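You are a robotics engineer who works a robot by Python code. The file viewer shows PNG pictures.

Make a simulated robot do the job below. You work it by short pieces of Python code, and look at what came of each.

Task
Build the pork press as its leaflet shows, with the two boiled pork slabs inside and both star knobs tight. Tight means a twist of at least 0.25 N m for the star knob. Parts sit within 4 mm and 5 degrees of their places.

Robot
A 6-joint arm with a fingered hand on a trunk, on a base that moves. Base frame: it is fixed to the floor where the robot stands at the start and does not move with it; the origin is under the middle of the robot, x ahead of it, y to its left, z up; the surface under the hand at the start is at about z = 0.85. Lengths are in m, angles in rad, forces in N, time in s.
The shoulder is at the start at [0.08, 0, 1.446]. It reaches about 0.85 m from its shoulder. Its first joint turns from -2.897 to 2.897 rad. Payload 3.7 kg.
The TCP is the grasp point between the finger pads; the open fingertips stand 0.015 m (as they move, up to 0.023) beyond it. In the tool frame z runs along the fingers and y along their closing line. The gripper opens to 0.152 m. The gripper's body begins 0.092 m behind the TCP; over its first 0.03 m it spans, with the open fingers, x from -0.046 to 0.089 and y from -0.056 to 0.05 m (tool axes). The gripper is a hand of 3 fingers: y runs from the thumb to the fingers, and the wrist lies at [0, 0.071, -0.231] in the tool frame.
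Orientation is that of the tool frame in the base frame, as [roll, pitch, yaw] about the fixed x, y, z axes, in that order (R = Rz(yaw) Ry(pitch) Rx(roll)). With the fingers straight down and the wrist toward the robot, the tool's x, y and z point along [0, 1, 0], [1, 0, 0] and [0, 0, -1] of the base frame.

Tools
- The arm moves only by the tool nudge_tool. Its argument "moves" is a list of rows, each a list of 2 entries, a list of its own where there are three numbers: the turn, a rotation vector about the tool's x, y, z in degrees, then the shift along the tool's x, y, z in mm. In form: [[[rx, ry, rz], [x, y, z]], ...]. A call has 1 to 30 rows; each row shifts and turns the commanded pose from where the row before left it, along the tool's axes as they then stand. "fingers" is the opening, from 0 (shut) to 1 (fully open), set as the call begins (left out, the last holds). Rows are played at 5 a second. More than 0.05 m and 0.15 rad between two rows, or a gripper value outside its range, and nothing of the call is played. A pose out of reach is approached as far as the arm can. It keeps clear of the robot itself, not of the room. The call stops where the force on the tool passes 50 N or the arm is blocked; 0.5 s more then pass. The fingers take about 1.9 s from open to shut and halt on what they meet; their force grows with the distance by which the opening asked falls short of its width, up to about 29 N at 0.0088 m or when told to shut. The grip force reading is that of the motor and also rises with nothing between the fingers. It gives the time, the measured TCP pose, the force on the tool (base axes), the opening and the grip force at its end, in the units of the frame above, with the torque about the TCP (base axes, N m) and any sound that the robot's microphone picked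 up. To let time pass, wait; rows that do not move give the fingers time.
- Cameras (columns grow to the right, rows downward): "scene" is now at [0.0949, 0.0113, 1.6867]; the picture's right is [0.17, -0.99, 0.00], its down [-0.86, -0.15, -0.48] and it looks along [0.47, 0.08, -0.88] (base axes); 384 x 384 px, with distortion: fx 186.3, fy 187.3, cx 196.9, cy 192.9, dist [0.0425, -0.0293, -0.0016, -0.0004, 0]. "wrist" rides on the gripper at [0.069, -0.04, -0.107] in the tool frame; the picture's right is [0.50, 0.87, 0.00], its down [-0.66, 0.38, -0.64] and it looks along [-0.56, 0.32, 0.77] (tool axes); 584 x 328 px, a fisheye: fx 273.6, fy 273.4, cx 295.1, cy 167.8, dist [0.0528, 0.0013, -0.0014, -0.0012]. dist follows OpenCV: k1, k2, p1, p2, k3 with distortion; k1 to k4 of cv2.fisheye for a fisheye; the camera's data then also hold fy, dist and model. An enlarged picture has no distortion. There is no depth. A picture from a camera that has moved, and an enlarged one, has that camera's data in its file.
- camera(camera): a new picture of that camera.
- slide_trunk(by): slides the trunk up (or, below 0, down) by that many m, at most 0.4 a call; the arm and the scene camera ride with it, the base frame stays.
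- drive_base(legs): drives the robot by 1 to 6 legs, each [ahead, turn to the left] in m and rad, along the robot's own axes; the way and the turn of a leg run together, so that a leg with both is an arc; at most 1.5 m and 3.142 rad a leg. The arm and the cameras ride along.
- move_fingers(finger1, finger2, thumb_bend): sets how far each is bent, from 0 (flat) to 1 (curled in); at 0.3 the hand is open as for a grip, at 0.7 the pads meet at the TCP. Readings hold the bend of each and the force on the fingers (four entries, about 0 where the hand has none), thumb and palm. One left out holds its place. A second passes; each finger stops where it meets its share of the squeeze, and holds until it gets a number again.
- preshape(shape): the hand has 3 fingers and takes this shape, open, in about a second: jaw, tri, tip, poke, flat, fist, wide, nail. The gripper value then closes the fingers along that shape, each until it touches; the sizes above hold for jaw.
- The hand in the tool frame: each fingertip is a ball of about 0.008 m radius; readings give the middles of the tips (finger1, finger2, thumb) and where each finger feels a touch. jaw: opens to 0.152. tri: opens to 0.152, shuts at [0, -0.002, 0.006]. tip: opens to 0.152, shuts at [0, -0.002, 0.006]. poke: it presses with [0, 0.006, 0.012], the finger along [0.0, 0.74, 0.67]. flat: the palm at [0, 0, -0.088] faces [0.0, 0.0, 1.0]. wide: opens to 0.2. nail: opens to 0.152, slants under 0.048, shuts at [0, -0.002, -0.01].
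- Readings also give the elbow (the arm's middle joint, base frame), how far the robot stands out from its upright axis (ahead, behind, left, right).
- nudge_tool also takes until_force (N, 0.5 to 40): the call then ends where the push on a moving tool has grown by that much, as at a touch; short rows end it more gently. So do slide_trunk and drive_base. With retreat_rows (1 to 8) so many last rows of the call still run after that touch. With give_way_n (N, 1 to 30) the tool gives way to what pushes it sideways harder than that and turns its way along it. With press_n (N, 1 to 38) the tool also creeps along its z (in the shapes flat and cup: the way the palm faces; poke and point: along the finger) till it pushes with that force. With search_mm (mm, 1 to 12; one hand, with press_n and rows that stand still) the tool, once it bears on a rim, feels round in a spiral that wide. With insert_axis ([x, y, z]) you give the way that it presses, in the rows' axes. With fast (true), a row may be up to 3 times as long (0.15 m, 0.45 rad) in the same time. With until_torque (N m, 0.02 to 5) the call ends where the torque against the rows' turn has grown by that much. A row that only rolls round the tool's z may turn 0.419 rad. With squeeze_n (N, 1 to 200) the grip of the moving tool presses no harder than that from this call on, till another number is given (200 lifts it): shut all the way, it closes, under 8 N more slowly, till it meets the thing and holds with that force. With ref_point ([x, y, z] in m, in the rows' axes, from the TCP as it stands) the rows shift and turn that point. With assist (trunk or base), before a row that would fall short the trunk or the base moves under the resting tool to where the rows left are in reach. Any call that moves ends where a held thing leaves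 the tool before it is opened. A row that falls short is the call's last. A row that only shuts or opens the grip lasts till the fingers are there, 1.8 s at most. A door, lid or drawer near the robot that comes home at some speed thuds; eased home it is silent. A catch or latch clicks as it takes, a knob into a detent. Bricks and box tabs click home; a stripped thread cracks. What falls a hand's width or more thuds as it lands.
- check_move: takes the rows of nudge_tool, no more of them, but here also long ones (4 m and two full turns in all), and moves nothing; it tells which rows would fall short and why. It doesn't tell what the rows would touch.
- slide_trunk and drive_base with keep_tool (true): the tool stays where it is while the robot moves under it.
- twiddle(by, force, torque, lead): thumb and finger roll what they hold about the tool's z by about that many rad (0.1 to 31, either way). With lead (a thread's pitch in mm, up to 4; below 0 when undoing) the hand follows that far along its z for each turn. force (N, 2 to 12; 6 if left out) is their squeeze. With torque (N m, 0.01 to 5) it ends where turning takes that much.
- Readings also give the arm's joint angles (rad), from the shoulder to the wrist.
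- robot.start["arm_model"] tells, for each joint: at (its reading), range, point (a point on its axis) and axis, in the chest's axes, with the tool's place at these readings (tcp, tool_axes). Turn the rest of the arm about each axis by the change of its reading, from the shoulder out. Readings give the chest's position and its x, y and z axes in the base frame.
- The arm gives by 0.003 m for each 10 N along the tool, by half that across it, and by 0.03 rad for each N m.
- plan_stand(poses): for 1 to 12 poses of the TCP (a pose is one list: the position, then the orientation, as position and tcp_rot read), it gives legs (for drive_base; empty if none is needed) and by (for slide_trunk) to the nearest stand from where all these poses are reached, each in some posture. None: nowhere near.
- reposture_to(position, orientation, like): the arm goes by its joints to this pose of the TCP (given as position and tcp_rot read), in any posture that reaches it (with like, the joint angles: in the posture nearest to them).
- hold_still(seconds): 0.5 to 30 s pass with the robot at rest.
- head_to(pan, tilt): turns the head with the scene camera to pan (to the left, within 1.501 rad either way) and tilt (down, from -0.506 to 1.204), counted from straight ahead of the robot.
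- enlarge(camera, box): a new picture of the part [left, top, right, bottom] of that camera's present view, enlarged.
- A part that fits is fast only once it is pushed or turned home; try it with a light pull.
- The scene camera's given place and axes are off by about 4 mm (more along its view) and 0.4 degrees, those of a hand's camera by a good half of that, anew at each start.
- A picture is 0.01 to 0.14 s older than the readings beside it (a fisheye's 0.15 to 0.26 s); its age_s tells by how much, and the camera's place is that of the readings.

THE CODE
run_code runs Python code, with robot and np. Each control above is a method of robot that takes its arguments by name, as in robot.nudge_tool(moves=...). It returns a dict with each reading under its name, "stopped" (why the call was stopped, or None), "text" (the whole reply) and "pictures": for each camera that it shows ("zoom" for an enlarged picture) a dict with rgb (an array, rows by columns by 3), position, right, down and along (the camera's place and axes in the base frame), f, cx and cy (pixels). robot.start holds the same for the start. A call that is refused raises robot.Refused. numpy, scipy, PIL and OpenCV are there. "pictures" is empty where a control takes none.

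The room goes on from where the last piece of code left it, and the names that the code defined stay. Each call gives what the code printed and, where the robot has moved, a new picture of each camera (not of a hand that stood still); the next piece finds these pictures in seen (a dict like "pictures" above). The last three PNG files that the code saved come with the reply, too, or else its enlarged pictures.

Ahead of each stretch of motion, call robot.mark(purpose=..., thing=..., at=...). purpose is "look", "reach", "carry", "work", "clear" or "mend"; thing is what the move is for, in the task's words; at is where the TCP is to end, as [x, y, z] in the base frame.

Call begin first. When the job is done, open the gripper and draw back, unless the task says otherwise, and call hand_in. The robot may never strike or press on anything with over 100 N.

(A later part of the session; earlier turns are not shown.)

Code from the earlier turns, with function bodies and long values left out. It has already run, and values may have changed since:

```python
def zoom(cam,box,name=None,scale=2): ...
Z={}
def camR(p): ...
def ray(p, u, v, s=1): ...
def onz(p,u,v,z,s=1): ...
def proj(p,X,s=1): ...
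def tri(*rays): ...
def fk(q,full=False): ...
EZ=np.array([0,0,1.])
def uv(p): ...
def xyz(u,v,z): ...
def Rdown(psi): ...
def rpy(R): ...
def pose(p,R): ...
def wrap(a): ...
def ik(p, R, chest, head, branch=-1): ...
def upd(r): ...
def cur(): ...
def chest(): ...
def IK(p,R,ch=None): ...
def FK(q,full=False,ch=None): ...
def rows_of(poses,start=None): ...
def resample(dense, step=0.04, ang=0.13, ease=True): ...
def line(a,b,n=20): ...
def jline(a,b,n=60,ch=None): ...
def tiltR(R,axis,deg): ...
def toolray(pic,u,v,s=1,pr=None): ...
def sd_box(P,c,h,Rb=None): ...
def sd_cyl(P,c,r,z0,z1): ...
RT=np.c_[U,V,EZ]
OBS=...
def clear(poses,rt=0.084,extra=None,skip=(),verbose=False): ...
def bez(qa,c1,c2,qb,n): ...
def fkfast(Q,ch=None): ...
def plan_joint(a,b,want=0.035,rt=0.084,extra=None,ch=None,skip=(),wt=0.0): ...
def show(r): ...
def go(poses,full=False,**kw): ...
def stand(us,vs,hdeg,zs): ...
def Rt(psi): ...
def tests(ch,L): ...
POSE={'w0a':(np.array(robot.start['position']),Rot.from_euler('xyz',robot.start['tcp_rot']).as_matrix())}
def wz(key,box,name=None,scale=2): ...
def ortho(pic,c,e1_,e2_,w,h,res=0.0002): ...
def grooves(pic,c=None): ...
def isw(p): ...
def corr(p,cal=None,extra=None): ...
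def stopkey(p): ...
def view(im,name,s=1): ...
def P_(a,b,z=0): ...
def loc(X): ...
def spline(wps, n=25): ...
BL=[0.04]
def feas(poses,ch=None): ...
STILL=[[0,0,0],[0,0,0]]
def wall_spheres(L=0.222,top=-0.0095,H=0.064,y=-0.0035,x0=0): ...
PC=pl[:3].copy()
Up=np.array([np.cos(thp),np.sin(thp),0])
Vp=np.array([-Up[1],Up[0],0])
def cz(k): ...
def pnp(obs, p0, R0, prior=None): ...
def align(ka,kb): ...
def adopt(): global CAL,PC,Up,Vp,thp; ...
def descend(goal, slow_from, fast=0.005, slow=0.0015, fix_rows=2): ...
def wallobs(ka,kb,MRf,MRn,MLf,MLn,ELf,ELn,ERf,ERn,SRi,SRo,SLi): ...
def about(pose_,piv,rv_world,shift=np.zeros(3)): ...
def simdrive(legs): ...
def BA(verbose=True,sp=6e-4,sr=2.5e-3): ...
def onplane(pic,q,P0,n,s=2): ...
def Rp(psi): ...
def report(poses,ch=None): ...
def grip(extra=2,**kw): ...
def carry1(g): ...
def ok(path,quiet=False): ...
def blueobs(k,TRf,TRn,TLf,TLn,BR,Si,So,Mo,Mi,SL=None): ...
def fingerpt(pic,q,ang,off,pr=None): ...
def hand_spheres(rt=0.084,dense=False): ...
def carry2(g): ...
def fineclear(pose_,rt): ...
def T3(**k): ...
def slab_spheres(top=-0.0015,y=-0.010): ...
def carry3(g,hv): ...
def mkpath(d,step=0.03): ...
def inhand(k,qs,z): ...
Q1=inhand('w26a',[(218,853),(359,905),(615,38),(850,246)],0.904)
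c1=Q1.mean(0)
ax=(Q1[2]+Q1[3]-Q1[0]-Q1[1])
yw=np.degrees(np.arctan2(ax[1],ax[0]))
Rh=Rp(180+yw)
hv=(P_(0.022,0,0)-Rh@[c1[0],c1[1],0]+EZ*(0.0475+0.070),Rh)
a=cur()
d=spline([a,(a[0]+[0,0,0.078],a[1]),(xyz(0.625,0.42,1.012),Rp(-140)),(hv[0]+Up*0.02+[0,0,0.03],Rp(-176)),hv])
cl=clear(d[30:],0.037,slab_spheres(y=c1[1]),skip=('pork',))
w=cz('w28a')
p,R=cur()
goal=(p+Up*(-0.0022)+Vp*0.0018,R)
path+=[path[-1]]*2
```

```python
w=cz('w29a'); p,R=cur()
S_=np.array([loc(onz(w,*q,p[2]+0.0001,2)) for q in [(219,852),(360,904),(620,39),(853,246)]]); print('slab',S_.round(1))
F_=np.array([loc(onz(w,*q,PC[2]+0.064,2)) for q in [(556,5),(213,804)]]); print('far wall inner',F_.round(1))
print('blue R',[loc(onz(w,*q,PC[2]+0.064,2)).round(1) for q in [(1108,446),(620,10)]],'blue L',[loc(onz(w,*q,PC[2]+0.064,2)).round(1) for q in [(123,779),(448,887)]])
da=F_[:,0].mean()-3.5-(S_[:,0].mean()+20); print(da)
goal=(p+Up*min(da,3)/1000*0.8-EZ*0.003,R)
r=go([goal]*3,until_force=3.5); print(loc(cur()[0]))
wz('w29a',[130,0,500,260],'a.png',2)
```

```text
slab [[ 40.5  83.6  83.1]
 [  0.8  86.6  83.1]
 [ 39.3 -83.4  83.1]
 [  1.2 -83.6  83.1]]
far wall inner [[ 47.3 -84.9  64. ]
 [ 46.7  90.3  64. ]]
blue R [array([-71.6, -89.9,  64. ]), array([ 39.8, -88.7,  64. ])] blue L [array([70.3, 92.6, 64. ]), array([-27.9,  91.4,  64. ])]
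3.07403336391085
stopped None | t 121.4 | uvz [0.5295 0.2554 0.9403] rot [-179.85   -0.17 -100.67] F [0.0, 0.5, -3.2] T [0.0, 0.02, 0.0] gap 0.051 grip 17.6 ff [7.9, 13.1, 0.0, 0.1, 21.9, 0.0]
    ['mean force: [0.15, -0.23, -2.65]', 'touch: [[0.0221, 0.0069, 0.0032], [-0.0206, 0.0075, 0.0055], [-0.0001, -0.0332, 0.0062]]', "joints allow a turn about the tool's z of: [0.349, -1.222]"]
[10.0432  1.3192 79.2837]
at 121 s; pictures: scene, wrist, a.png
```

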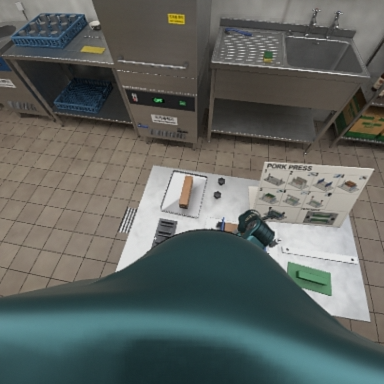

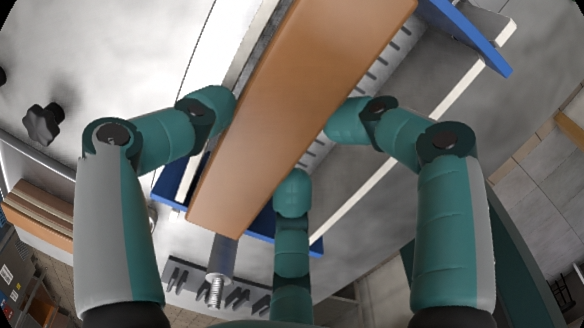

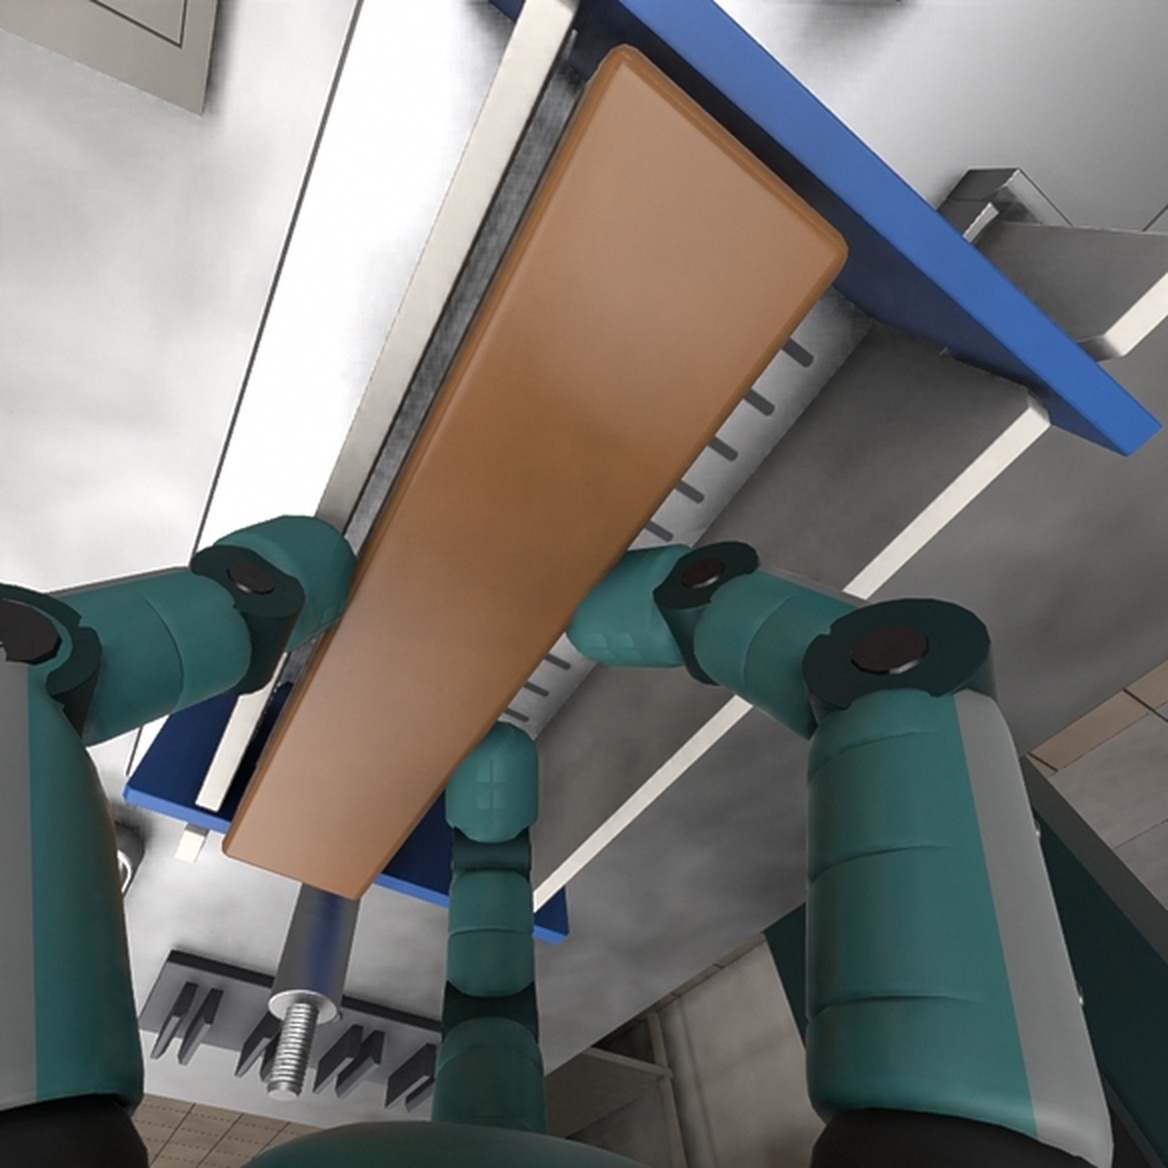

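```python
robot.mark(purpose='clear',thing='boiled pork slab',at=list(map(float,cur()[0]+[0,0,0.07])))
r=go([STILL,STILL],fingers=0.47,full=True)
wz('w30a',[130,0,500,260],'a.png',2)
```

```text
clock: 122.9
position: [0.5675, 0.1536, 0.9402]
tcp_rot: [-3.139, -0.003, -1.757]
ft_force: [0.2, 0.3, 0.8]
mean force: [-0.32, 0.03, -0.37]
ft_torque: [0.01, -0.01, 0.0]
finger_gap: 0.0707
grasp_force: 0.1
shape: jaw
bend: [0.52, 0.52, 0.51]
finger forces: [0.0, 0.0, 0.0, 0.1, 0.1, 0.0]
fingertips: [[0.037, 0.0219, 0.0064], [-0.038, 0.0214, 0.0064], [-0.0004, -0.0437, 0.006]]
joint angles: [0.618, -0.122, 0.0, 1.977, 0.396, -1.274, 2.524]
elbow: [0.316, 0.356, 1.1312]
joints allow a turn about the tool's z of: [0.349, -1.222]
trunk travel left (down, up): [-0.835, 0.005]
robot x, y, heading: [0.2422, 0.3694, -0.185]
stands out: [0.439, 0.268, 0.304, 0.304]
chest position: [0.2411, 0.366, 1.4753]
chest axes: [[0.9828, -0.1844, -0.0001], [0.1844, 0.9828, 0.0], [0.0001, 0.0, 1.0]]
head pan, tilt: [0.173, 1.068]
at 123 s; pictures: scene, wrist, a.png
```

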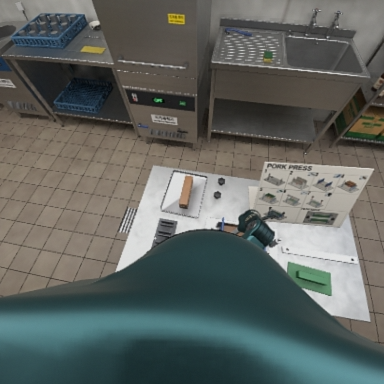

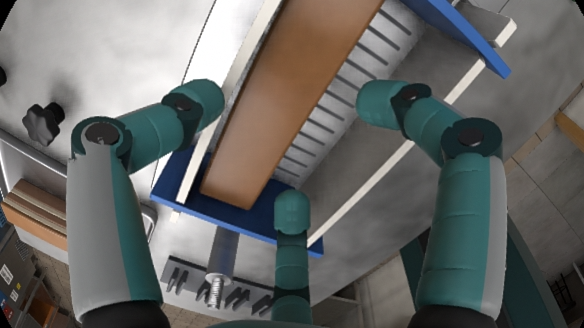

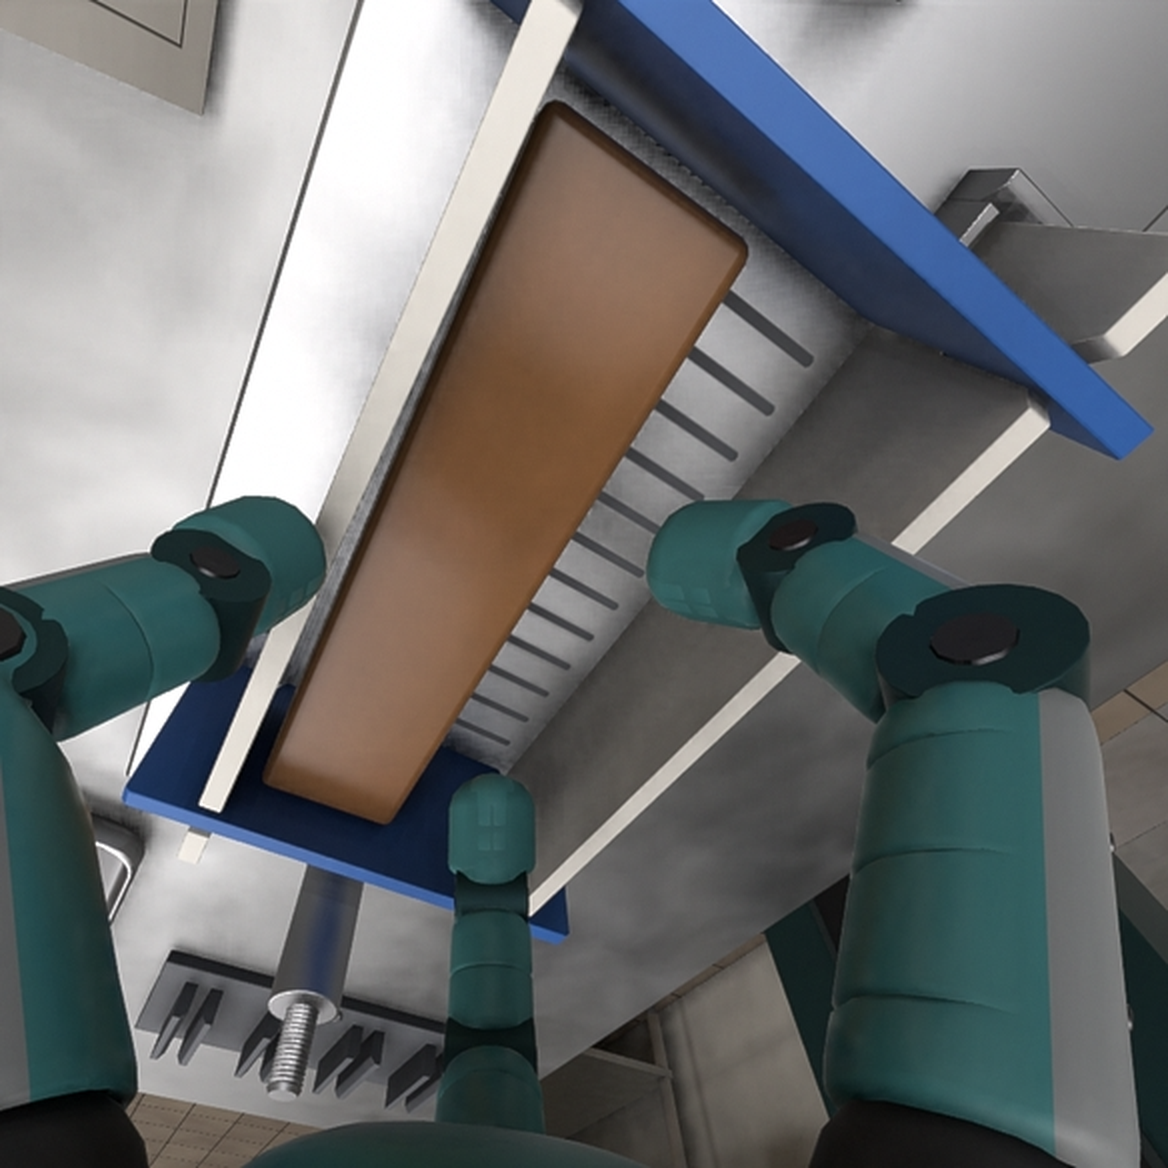

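```python
w=cz('w30a')
for z in (0.046,0.048):
    S_=np.array([loc(onz(w,*q,PC[2]+z,2)) for q in [(260,782),(388,828),(552,94),(753,246)]]); print('slab',S_.round(1),S_.mean(0))
F_=np.array([loc(onz(w,*q,PC[2]+0.064,2)) for q in [(578,12),(219,812),(1031,403),(529,893)]]); print('walls inner',F_.round(1))
```

```text
slab [[ 40.5  90.9  46. ]
 [ -1.5  90.6  46. ]
 [ 46.2 -79.1  46. ]
 [  5.6 -80.7  46. ]] [22.7111  5.4099 46.    ]
slab [[ 40.6  88.6  48. ]
 [ -0.7  88.4  48. ]
 [ 46.2 -78.9  48. ]
 [  6.2 -80.5  48. ]] [23.0713  4.3945 48.    ]
walls inner [[ 47.7 -85.4  64. ]
 [ 47.7  87.7  64. ]
 [-46.3 -86.6  64. ]
 [-45.3  76.3  64. ]]
at 123 s; pictures: none, as the robot has not moved
```

```python
wz('w30b',[270,0,470,20],'a.png',2); wz('w30c',[170,130,310,250],'b.png',2)
Z['leaf4']=zoom('scene',[340,170,372,202],'c.png',3)
```

```text
at 123 s; pictures: a.png, b.png, c.png
```

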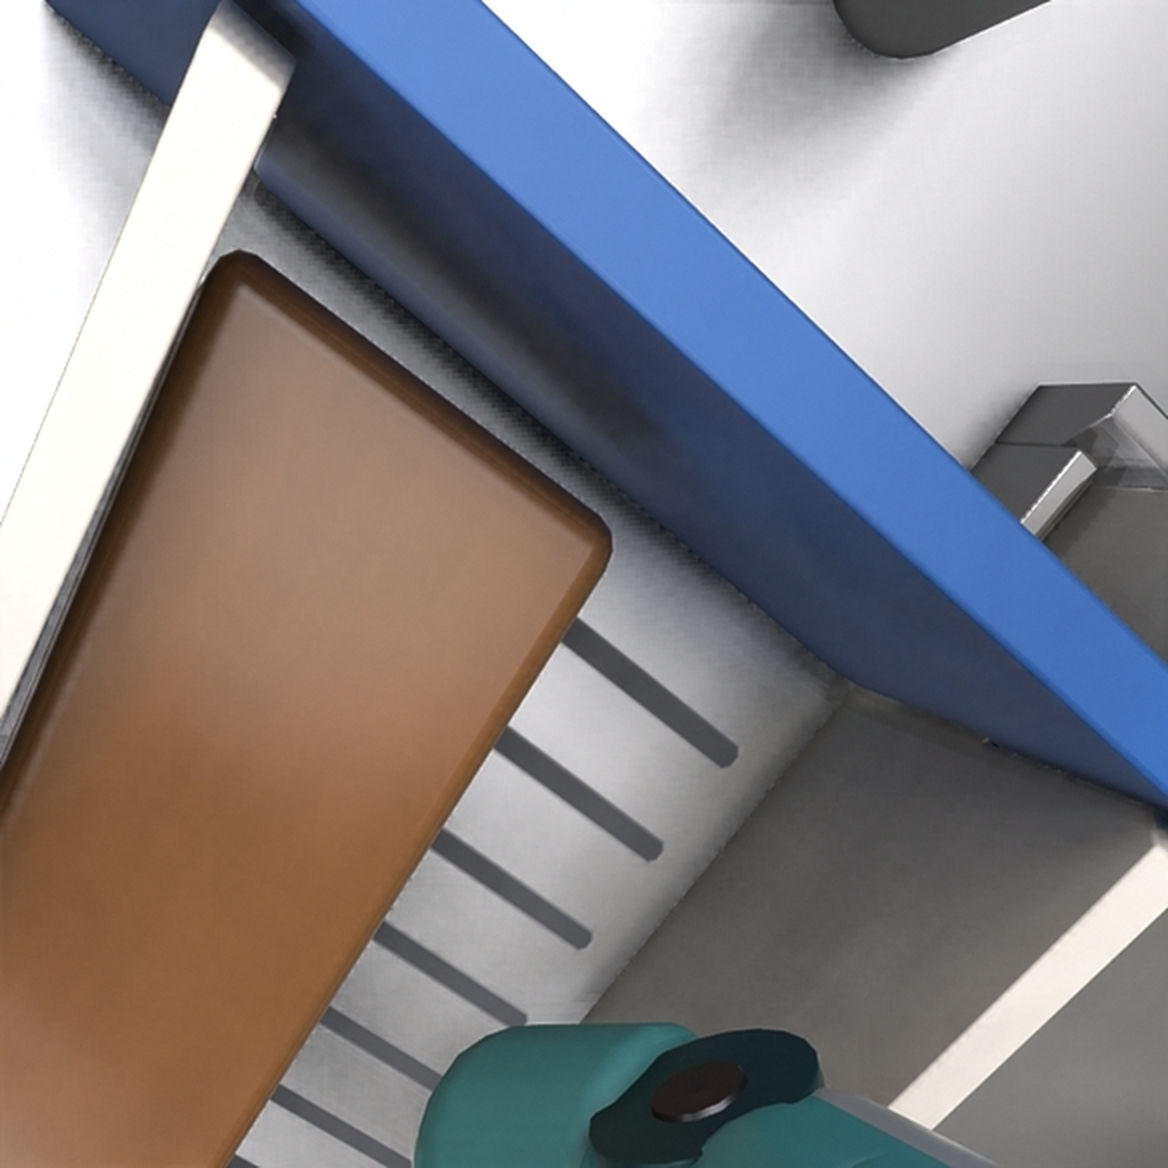

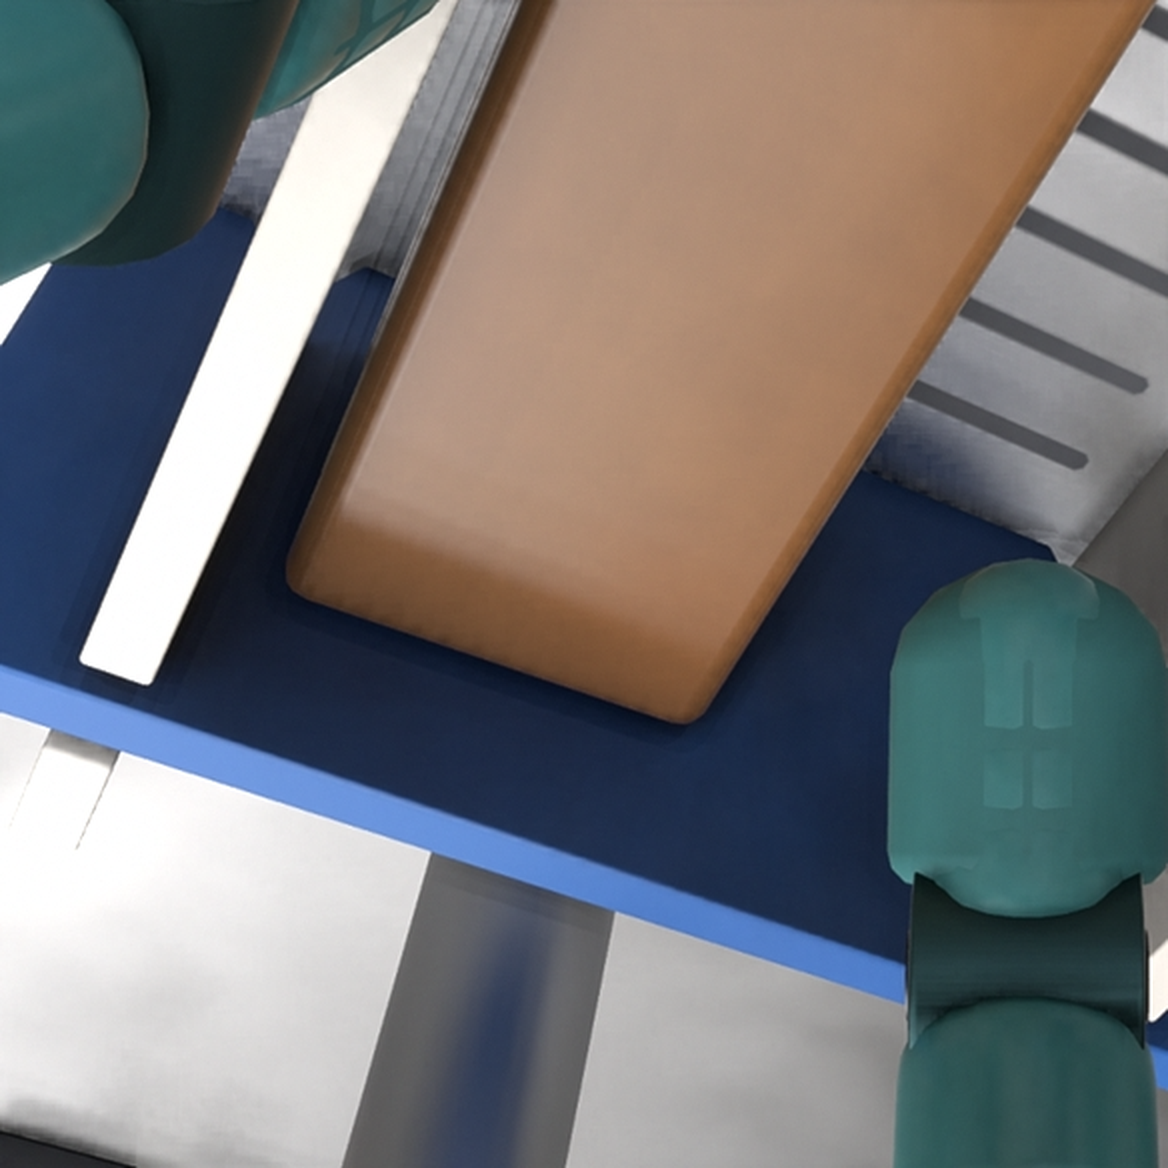

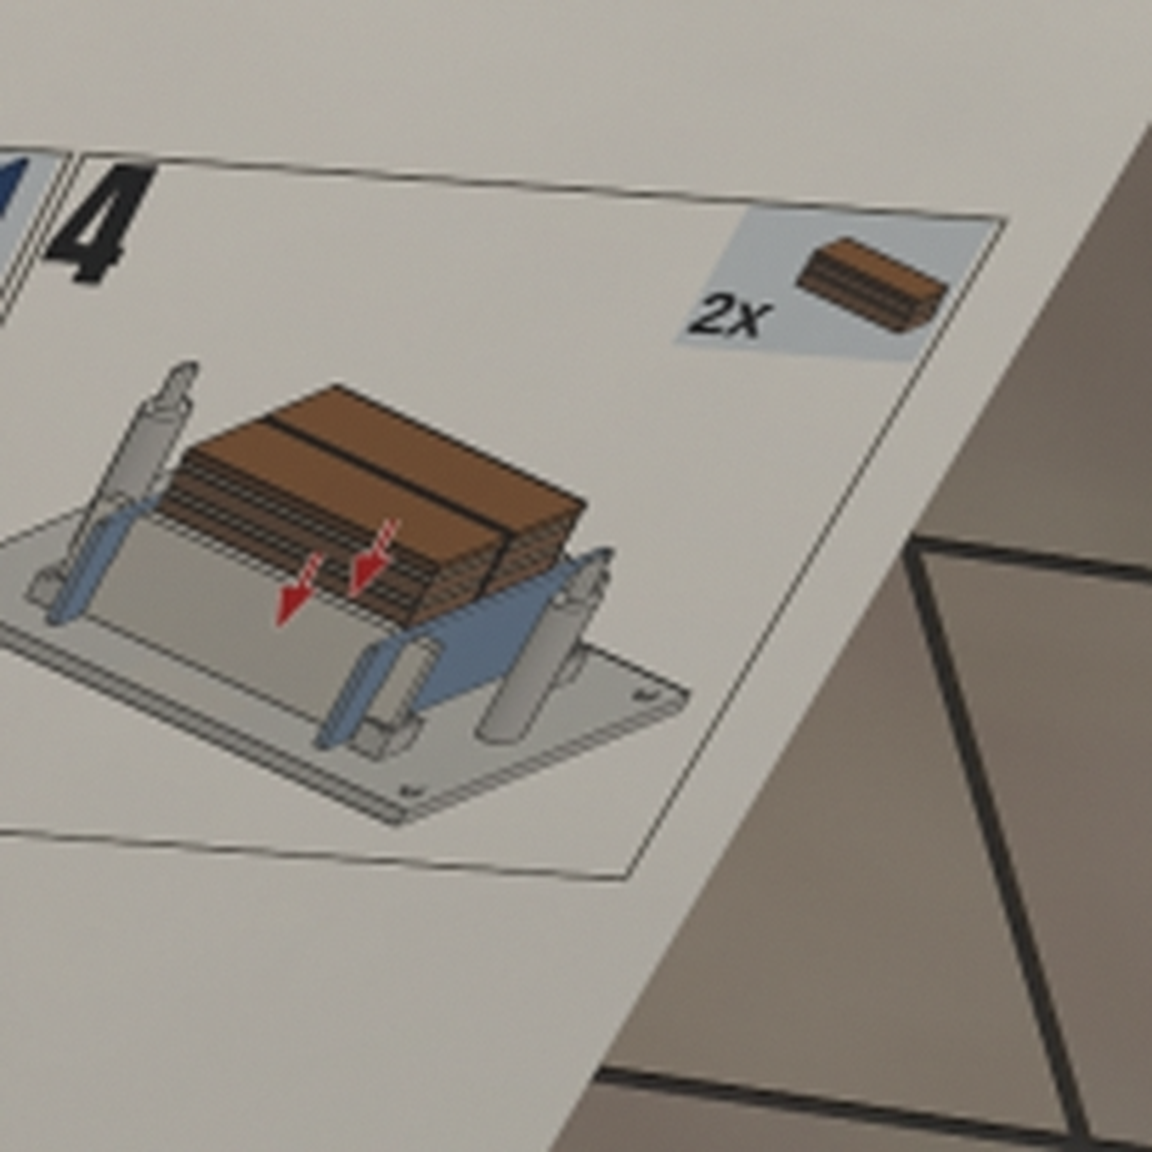

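```python
w=cz('w30b'); L=lambda q,h: loc(onz(w,*q,PC[2]+h,2)).round(1)
print('slab right edge',L((262,259),0.046),L((590,506),0.046),' far edge',L((200,290),0.046),L((0,770),0.046),'near edge',L((600,578),0.046),L((230,1160),0.046))
print('blue R inner bottom',L((265,186),0),L((825,668),0),'top',L((310,14),0.064),L((1160,788),0.064))
print('groove0 near end',L((727,756),0),'near wall bottom',L((800,748),0),L((600,995),0))
w=cz('w30c')
print('slab left edge',L((315,603),0.047),L((665,719),0.047),'far edge',L((300,535),0.046),L((500,40),0.046),'near edge',L((720,692),0.046),L((1140,18),0.046))
print('blue L inner bottom',L((880,472),0),L((1045,543),0),'top',L((20,673),0.064),L((890,962),0.064),'groove11',L((1079,461),0))
```

```text
slab right edge [ 43.6 -79.4  46. ] [  9.4 -80.8  46. ]  far edge [ 46.9 -75.3  46. ] [ 45.5 -35.6  46. ] near edge [  4.9 -77.3  46. ] [  2.6 -11.6  46. ]
blue R inner bottom [ 45.  -88.7   0. ] [-40.5 -88.4   0. ] top [ 47.9 -88.7  64. ] [-42.6 -89.1  64. ]
groove0 near end [-37.3 -75.2   0. ] near wall bottom [-44.9 -80.6   0. ] [-45.  -43.4   0. ]
slab left edge [37.1 89.9 47. ] [ 2.4 88.3 47. ] far edge [40.9 83.1 46. ] [43.5 25.2 46. ] near edge [-1.  83.1 46. ] [ 2.6 -0.7 46. ]
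blue L inner bottom [-17.6  87.6   0. ] [-40.2  87.9   0. ] top [57.3 91.5 64. ] [-24.8  90.8  64. ] groove11 [-37.   74.3   0. ]
at 123 s; pictures: none, as the robot has not moved
```

```python
p,R=cur()
t1=(P_(0.0125,0.045,0.066),R)
d=[(p+[0,0,0.003],R),(p+Vp*0.015+[0,0,0.004],R),(p+Vp*0.032+[0,0,0.003],R),(t1[0]+[0,0,0.011],R),(t1[0]+[0,0,0.004],R),t1]
print(clear([t1,(t1[0]+Up*0.003-EZ*0.006,R)],0.012,skip=('pork',)))
robot.mark(purpose='mend',thing='boiled pork slab',at=list(map(float,t1[0])))
r=go(d,fingers=0.055); print(r['fingertips'],loc(cur()[0]))
p,R=cur(); dr=R.T@(Up*3.0-Vp*4.8)
rows=[STILL]*5+[[[0,0,0],list(map(float,dr/5))]]*5+[STILL]*2
r=go(rows,press_n=8,full=True); print(loc(cur()[0]))
wz('w31',[0,0,584,328],'b.png',2); wz('w31a',[130,0,500,260],'a.png',2)
```

```text
{'table': (0.0505, 1), 'leaflet': (0.108, 1), 'postR': (0.1122, 1), 'postL': (0.0354, 1), 'rack': (0.2411, 1), 'clips': (0.0497, 1), 'wallF': (0.0003, 1), 'wallN': (0.0378, 0), 'blueL': (0.0124, 1), 'blueR': (0.0908, 1), 'knobs': (0.1566, 1)}
stopped None | t 124.6 | uvz [0.5318 0.2972 0.9271] rot [-179.85   -0.17 -100.67] F [0.0, -0.5, -0.3] T [0.0, 0.01, 0.03] gap 0.0104 grip 2.0 ff [0.0, 0.1, 0.0, 0.0, 0.0, 0.1]
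    ["joints allow a turn about the tool's z of: [0.175, -1.396]"]
[[0.0069, 0.0043, 0.0043], [-0.0081, 0.0042, 0.0033], [-0.0006, -0.0101, 0.0034]] [12.1541 43.1765 66.0837]
clock: 127.5
position: [0.5805, 0.1899, 0.923]
tcp_rot: [-3.133, -0.002, -1.76]
ft_force: [-0.6, 1.9, 8.7]
mean force: [-0.76, 1.97, 9.13]
ft_torque: [0.09, -0.01, 0.04]
finger_gap: 0.0068
grasp_force: 0.1
shape: jaw
bend: [0.67, 0.67, 0.68]
finger forces: [0.8, 4.8, 0.0, 0.0, 3.5, 0.0]
fingertips: [[0.0125, 0.0072, 0.0072], [-0.0124, 0.0075, 0.0074], [-0.0002, -0.0143, 0.0075]]
touch: [[0.0093, 0.01, 0.0157], [-0.0105, 0.0089, 0.016], [-0.001, -0.0165, 0.0166]]
joint angles: [0.475, -0.169, 0.0, 1.957, 0.325, -1.159, 2.637]
elbow: [0.3041, 0.3651, 1.1319]
joints allow a turn about the tool's z of: [0.175, -1.396]
trunk travel left (down, up): [-0.835, 0.005]
robot x, y, heading: [0.2422, 0.3694, -0.185]
stands out: [0.425, 0.268, 0.304, 0.304]
chest position: [0.2403, 0.3668, 1.4748]
chest axes: [[0.9828, -0.1844, 0.001], [0.1844, 0.9828, -0.0005], [-0.0009, 0.0007, 1.0]]
head pan, tilt: [0.173, 1.068]
[16.0313 39.4433 61.9837]
at 127 s; pictures: scene, wrist, b.png, a.png
```

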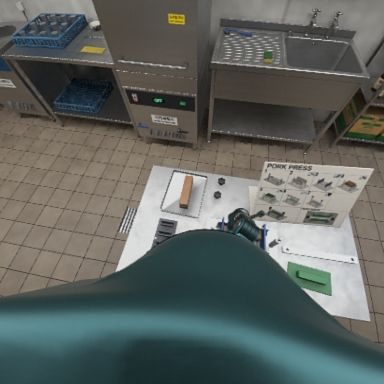

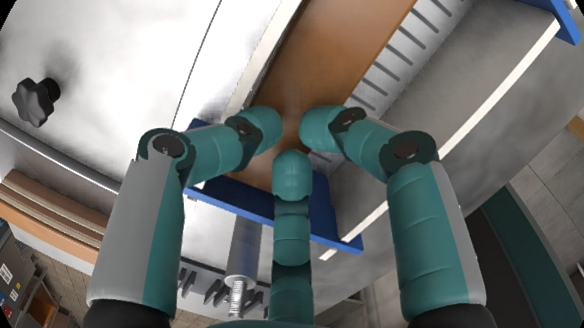

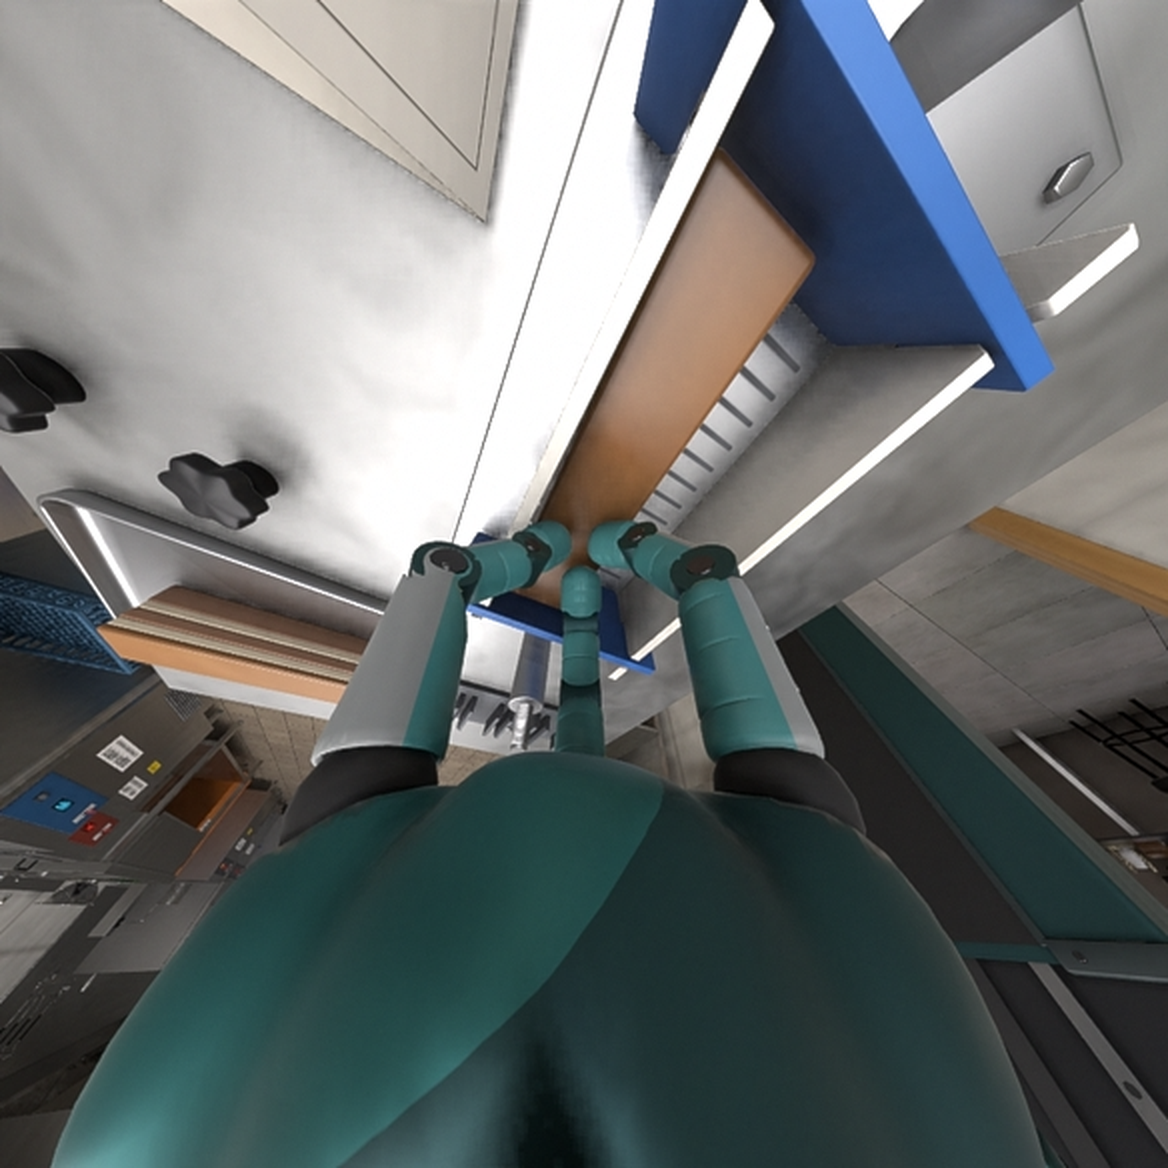

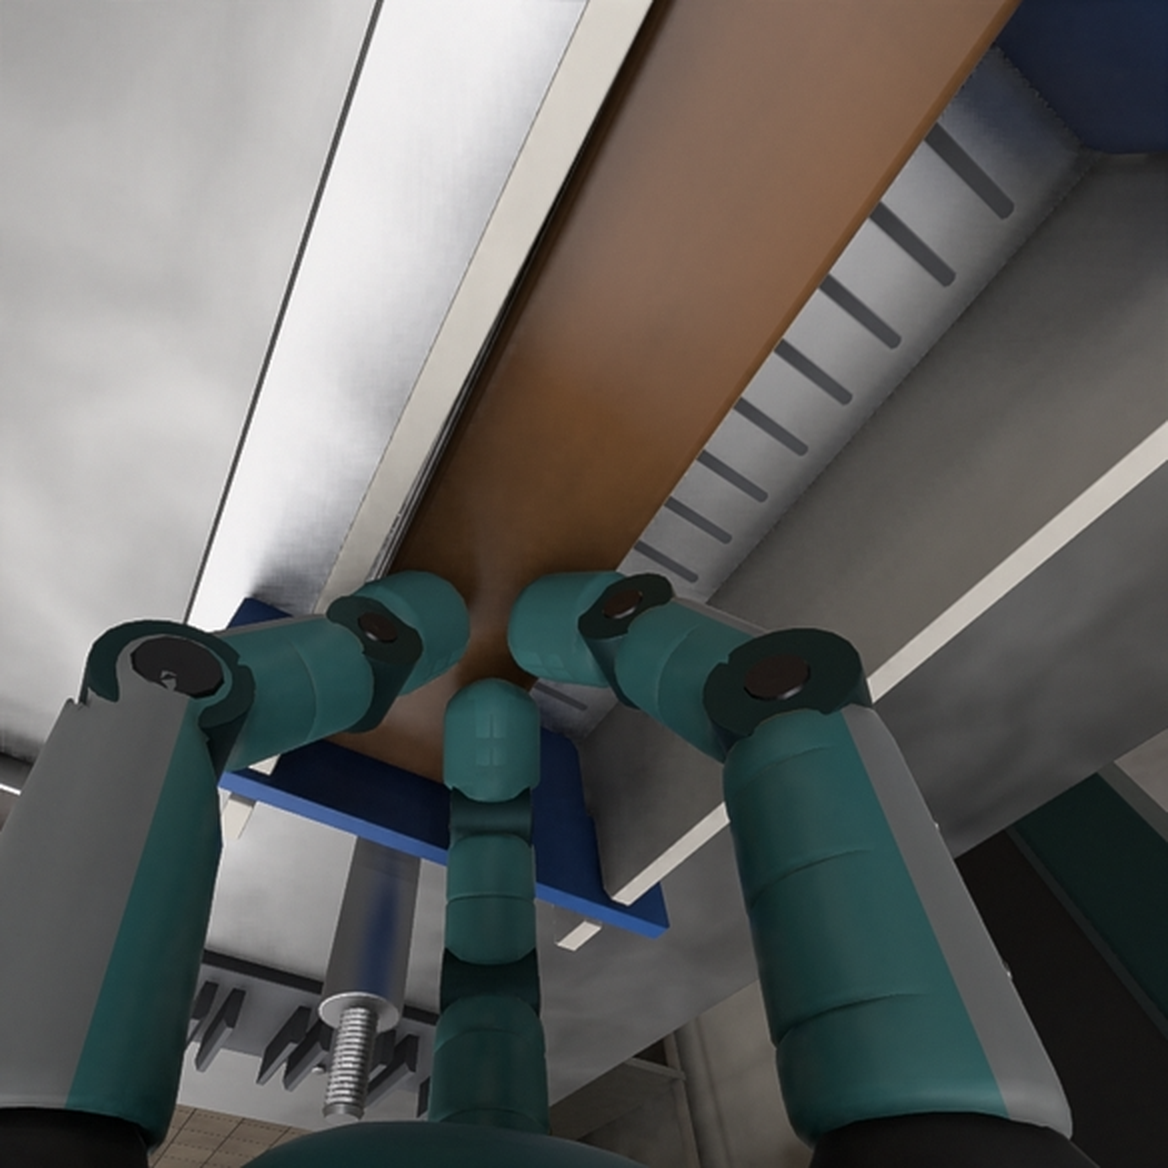

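```python
w=cz('w31a')
print('groove0',L((1005,210),0),'groove7',L((694,578),0),'groove11',L((583,706),0))
print('near edge',L((1015,8),0.046),L((618,568),0.046),L((532,686),0.046),'left edge',L((330,742),0.047),L((442,781),0.047),'far edge',L((392,571),0.046))
print('blue L top inner',L((240,772),0.064),L((660,925),0.064),'bottom',L((560,735),0),'blue R bottom',L((1080,145),0))
w=cz('w31'); print('right edge',L((724,150),0.046),L((815,259),0.046),'blue R bottom',L((826,338),0),'top',L((1025,388),0.064),L((790,0),0.064))
```

```text
groove0 [-36.7 -74.1   0. ] groove7 [-37.   21.1   0. ] groove11 [-36.4  75.3   0. ]
near edge [  5.8 -74.3  46. ] [ 2.6 14.3 46. ] [ 1.9 48.8 46. ] left edge [36.8 88.6 47. ] [ 6.3 86.6 47. ] far edge [42.5 38.4 46. ]
blue L top inner [53.5 91.5 64. ] [-66.2  90.7  64. ] bottom [-36.8  89.7   0. ] blue R bottom [-40.  -87.5   0. ]
right edge [ 44.  -78.8  46. ] [  6.7 -79.6  46. ] blue R bottom [-38.2 -87.9   0. ] top [-68.3 -88.8  64. ] [ 47.1 -87.7  64. ]
at 127 s; pictures: none, as the robot has not moved
```

```python
p,R=cur(); dr=R.T@(Up*1.6-Vp*4.0)
rows=[[[0,0,0],list(map(float,dr/4))]]*4+[STILL]*3
r=go(rows,press_n=8); print(loc(cur()[0]),r['fingertips'])
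wz('w32',[0,0,584,328],'b.png',2); wz('w32a',[130,0,500,260],'a.png',2)
```

```text
stopped None | t 129.0 | uvz [0.5366 0.2902 0.9237] rot [-179.62   -0.06 -100.78] F [-1.0, 1.7, 6.4] T [0.06, 0.06, 0.04] gap 0.0083 grip 0.1 ff [0.9, 5.8, 0.0, 0.0, 0.4, 0.1]
    ['mean force: [-0.78, 1.76, 7.61]', 'touch: [[0.0075, 0.0069, 0.0155], [-0.0093, 0.0073, 0.016], [-0.001, -0.0138, 0.0157]]', "joints allow a turn about the tool's z of: [0.175, -1.396]"]
[16.9698 36.1616 62.6837] [[0.0107, 0.0054, 0.0066], [-0.0109, 0.0058, 0.0061], [0.0, -0.0136, 0.006]]
at 129 s; pictures: scene, wrist, b.png, a.png
```

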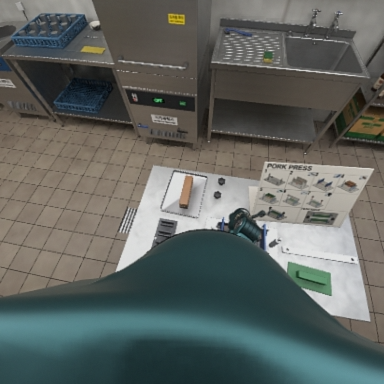

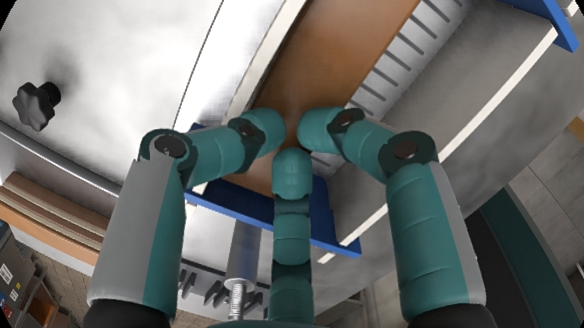

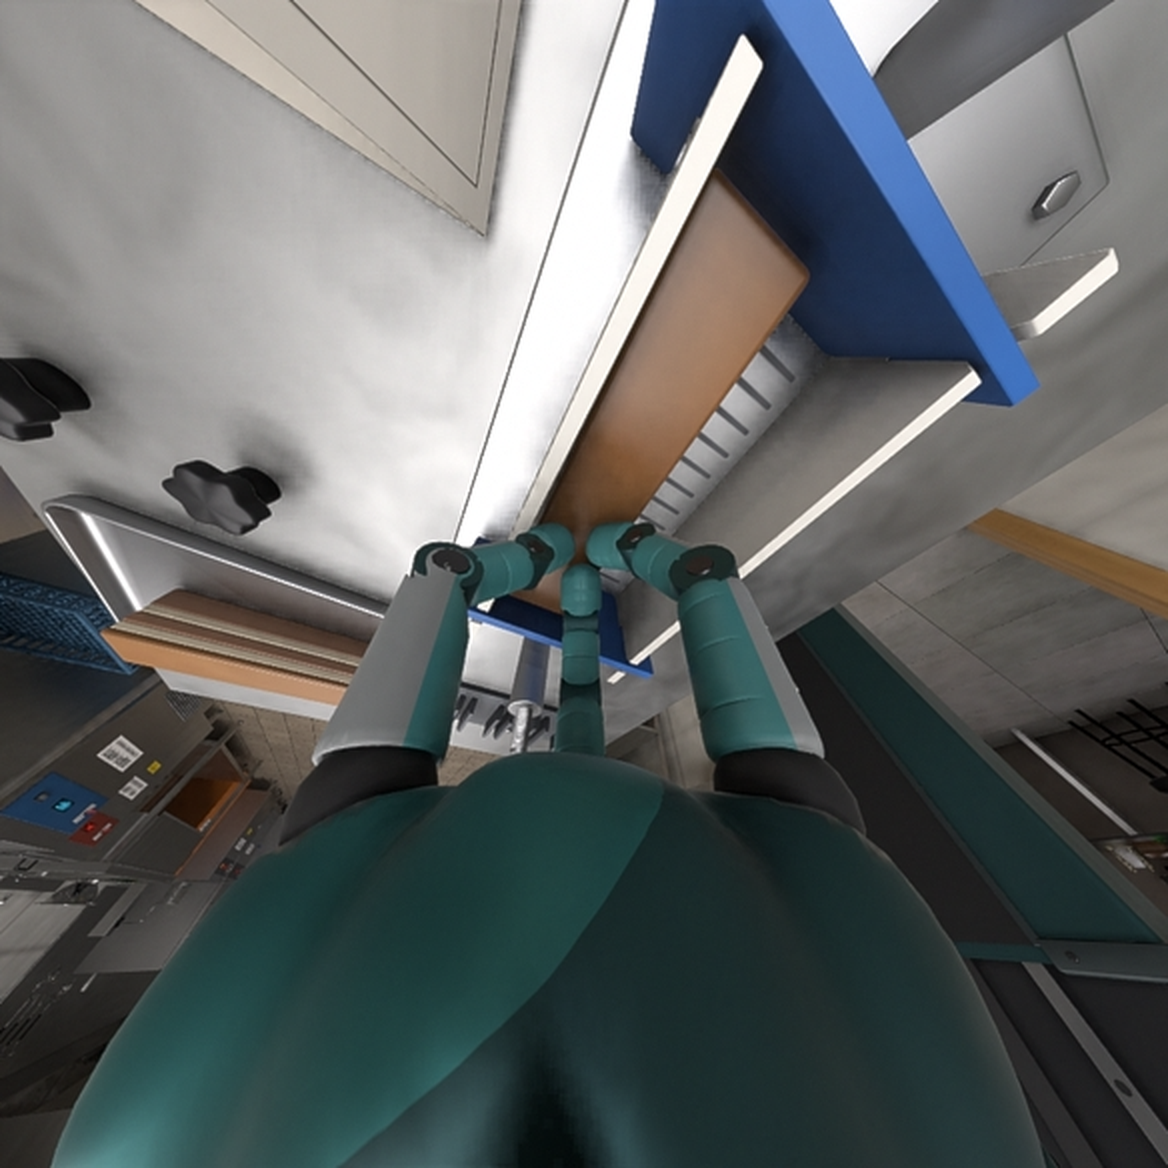

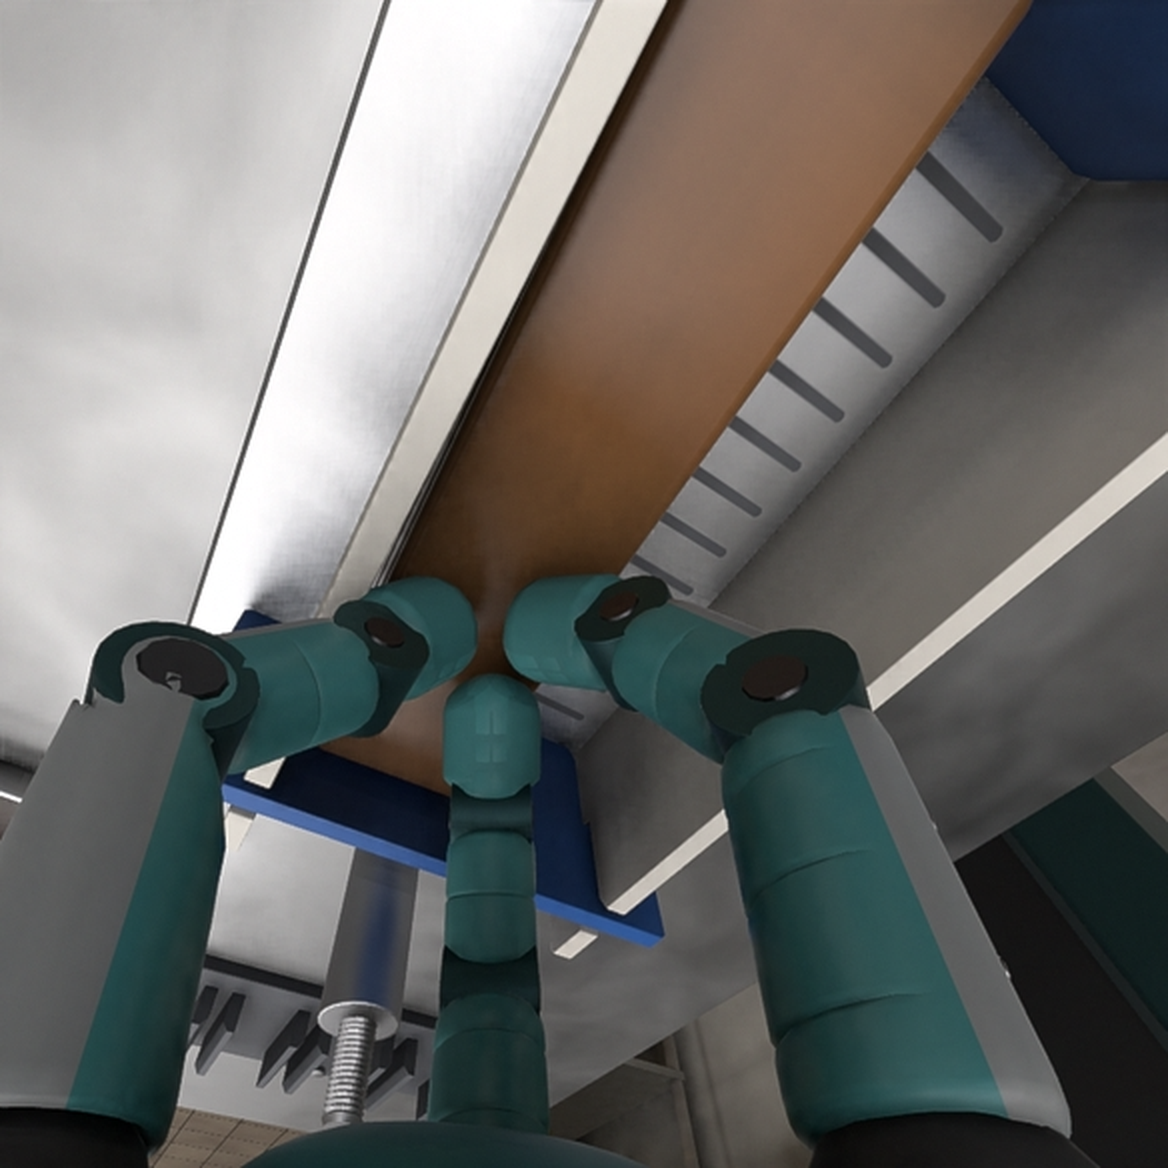

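```python
w=cz('w32a')
print('groove0',L((994,233),0),'groove7',L((690,591),0),'groove11',L((580,716),0))
print('near edge',L((1026,10),0.046),L((619,574),0.046),L((536,689),0.046),'left edge',L((325,750),0.047),L((447,795),0.047),'far edge',L((392,574),0.046))
print('blue L top inner',L((240,783),0.064),L((655,935),0.064),'bottom',L((560,746),0),'blue R bottom',L((1071,173),0))
w=cz('w32'); print('right edge',L((719,169),0.046),L((809,276),0.046),'blue R bottom',L((820,352),0),'top',L((1012,405),0.064),L((766,2),0.064))
```

```text
groove0 [-36.7 -75.1   0. ] groove7 [-37.2  19.5   0. ] groove11 [-36.4  73.6   0. ]
near edge [  5.9 -79.2  46. ] [ 3.3  9.8 46. ] [ 2.3 43.2 46. ] left edge [38.2 85.3 47. ] [ 4.4 84.3 47. ] far edge [43.4 33.2 46. ]
blue L top inner [53.6 88.  64. ] [-65.6  89.   64. ] bottom [-38.   88.1   0. ] blue R bottom [-41.  -88.5   0. ]
right edge [ 44.  -80.4  46. ] [  6.6 -80.9  46. ] blue R bottom [-39.1 -88.    0. ] top [-68.3 -89.3  64. ] [ 51.7 -89.3  64. ]
at 129 s; pictures: none, as the robot has not moved
```

```python
OBS['pork']=lambda P:sd_box(P,xyz(0.715,0.545,0.88),np.array([0.084,0.021,0.025]),RT)
p,R=cur()
Rg=Rt(-89.6); g=(xyz(0.7148,0.545,0.903)+Rg@[0,0.0093,0],Rg)
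hv=(g[0]+[0,0,0.045],Rg)
BL[0]=0.04
d=spline([(p,R),(p+[0,0,0.085],R),(xyz(0.63,0.43,1.008),Rp(-135)),(hv[0]+[0,0,0.03],Rg),hv]); print(clear(d[12:],0.045),feas(d))
path=resample(d,step=0.036,ang=0.13); path+=[path[-1]]*3
if ok(path):
    robot.mark(purpose='reach',thing='second boiled pork slab',at=list(map(float,g[0])))
    rows=rows_of(path)
    r=go(rows[:2])
    r=go(rows[2:],fingers=0.49)
    wz('w33a',[130,0,470,260],'a.png',2)
```

```text
{'table': (0.0746, 0), 'leaflet': (0.0984, 0), 'postR': (0.1048, 0), 'postL': (0.027, 46), 'rack': (0.1364, 160), 'pork': (0.029, 160), 'clips': (0.0587, 0), 'wallF': (0.0082, 0), 'wallN': (0.0333, 0), 'blueL': (0.0096, 0), 'blueR': (0.0738, 0), 'knobs': (0.1025, 94)} (np.float64(0.297), np.float64(0.0513))
every row is in reach
stopped None | t 130.0 | uvz [0.5377 0.2897 0.9739] rot [-179.85   -0.29 -100.73] F [-0.5, 0.1, -0.3] T [0.01, 0.0, -0.03] gap 0.0087 grip 0.1 ff [0.0, 0.0, 0.0, 0.0, 0.0, 0.0]
    ["joints allow a turn about the tool's z of: [0.175, -1.047]"]
stopped None | t 133.5 | uvz [0.7142 0.5341 0.9443] rot [179.79   0.46 -10.03] F [0.2, 0.8, -0.2] T [-0.01, 0.01, -0.01] gap 0.0742 grip 0.0 ff [0.1, 0.0, 0.0, 0.0, 0.0, 0.1]
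    ['mean force: [0.57, 0.27, 0.07]', "joints allow a turn about the tool's z of: [1.047, -0.873]"]
at 134 s; pictures: scene, wrist, a.png
```

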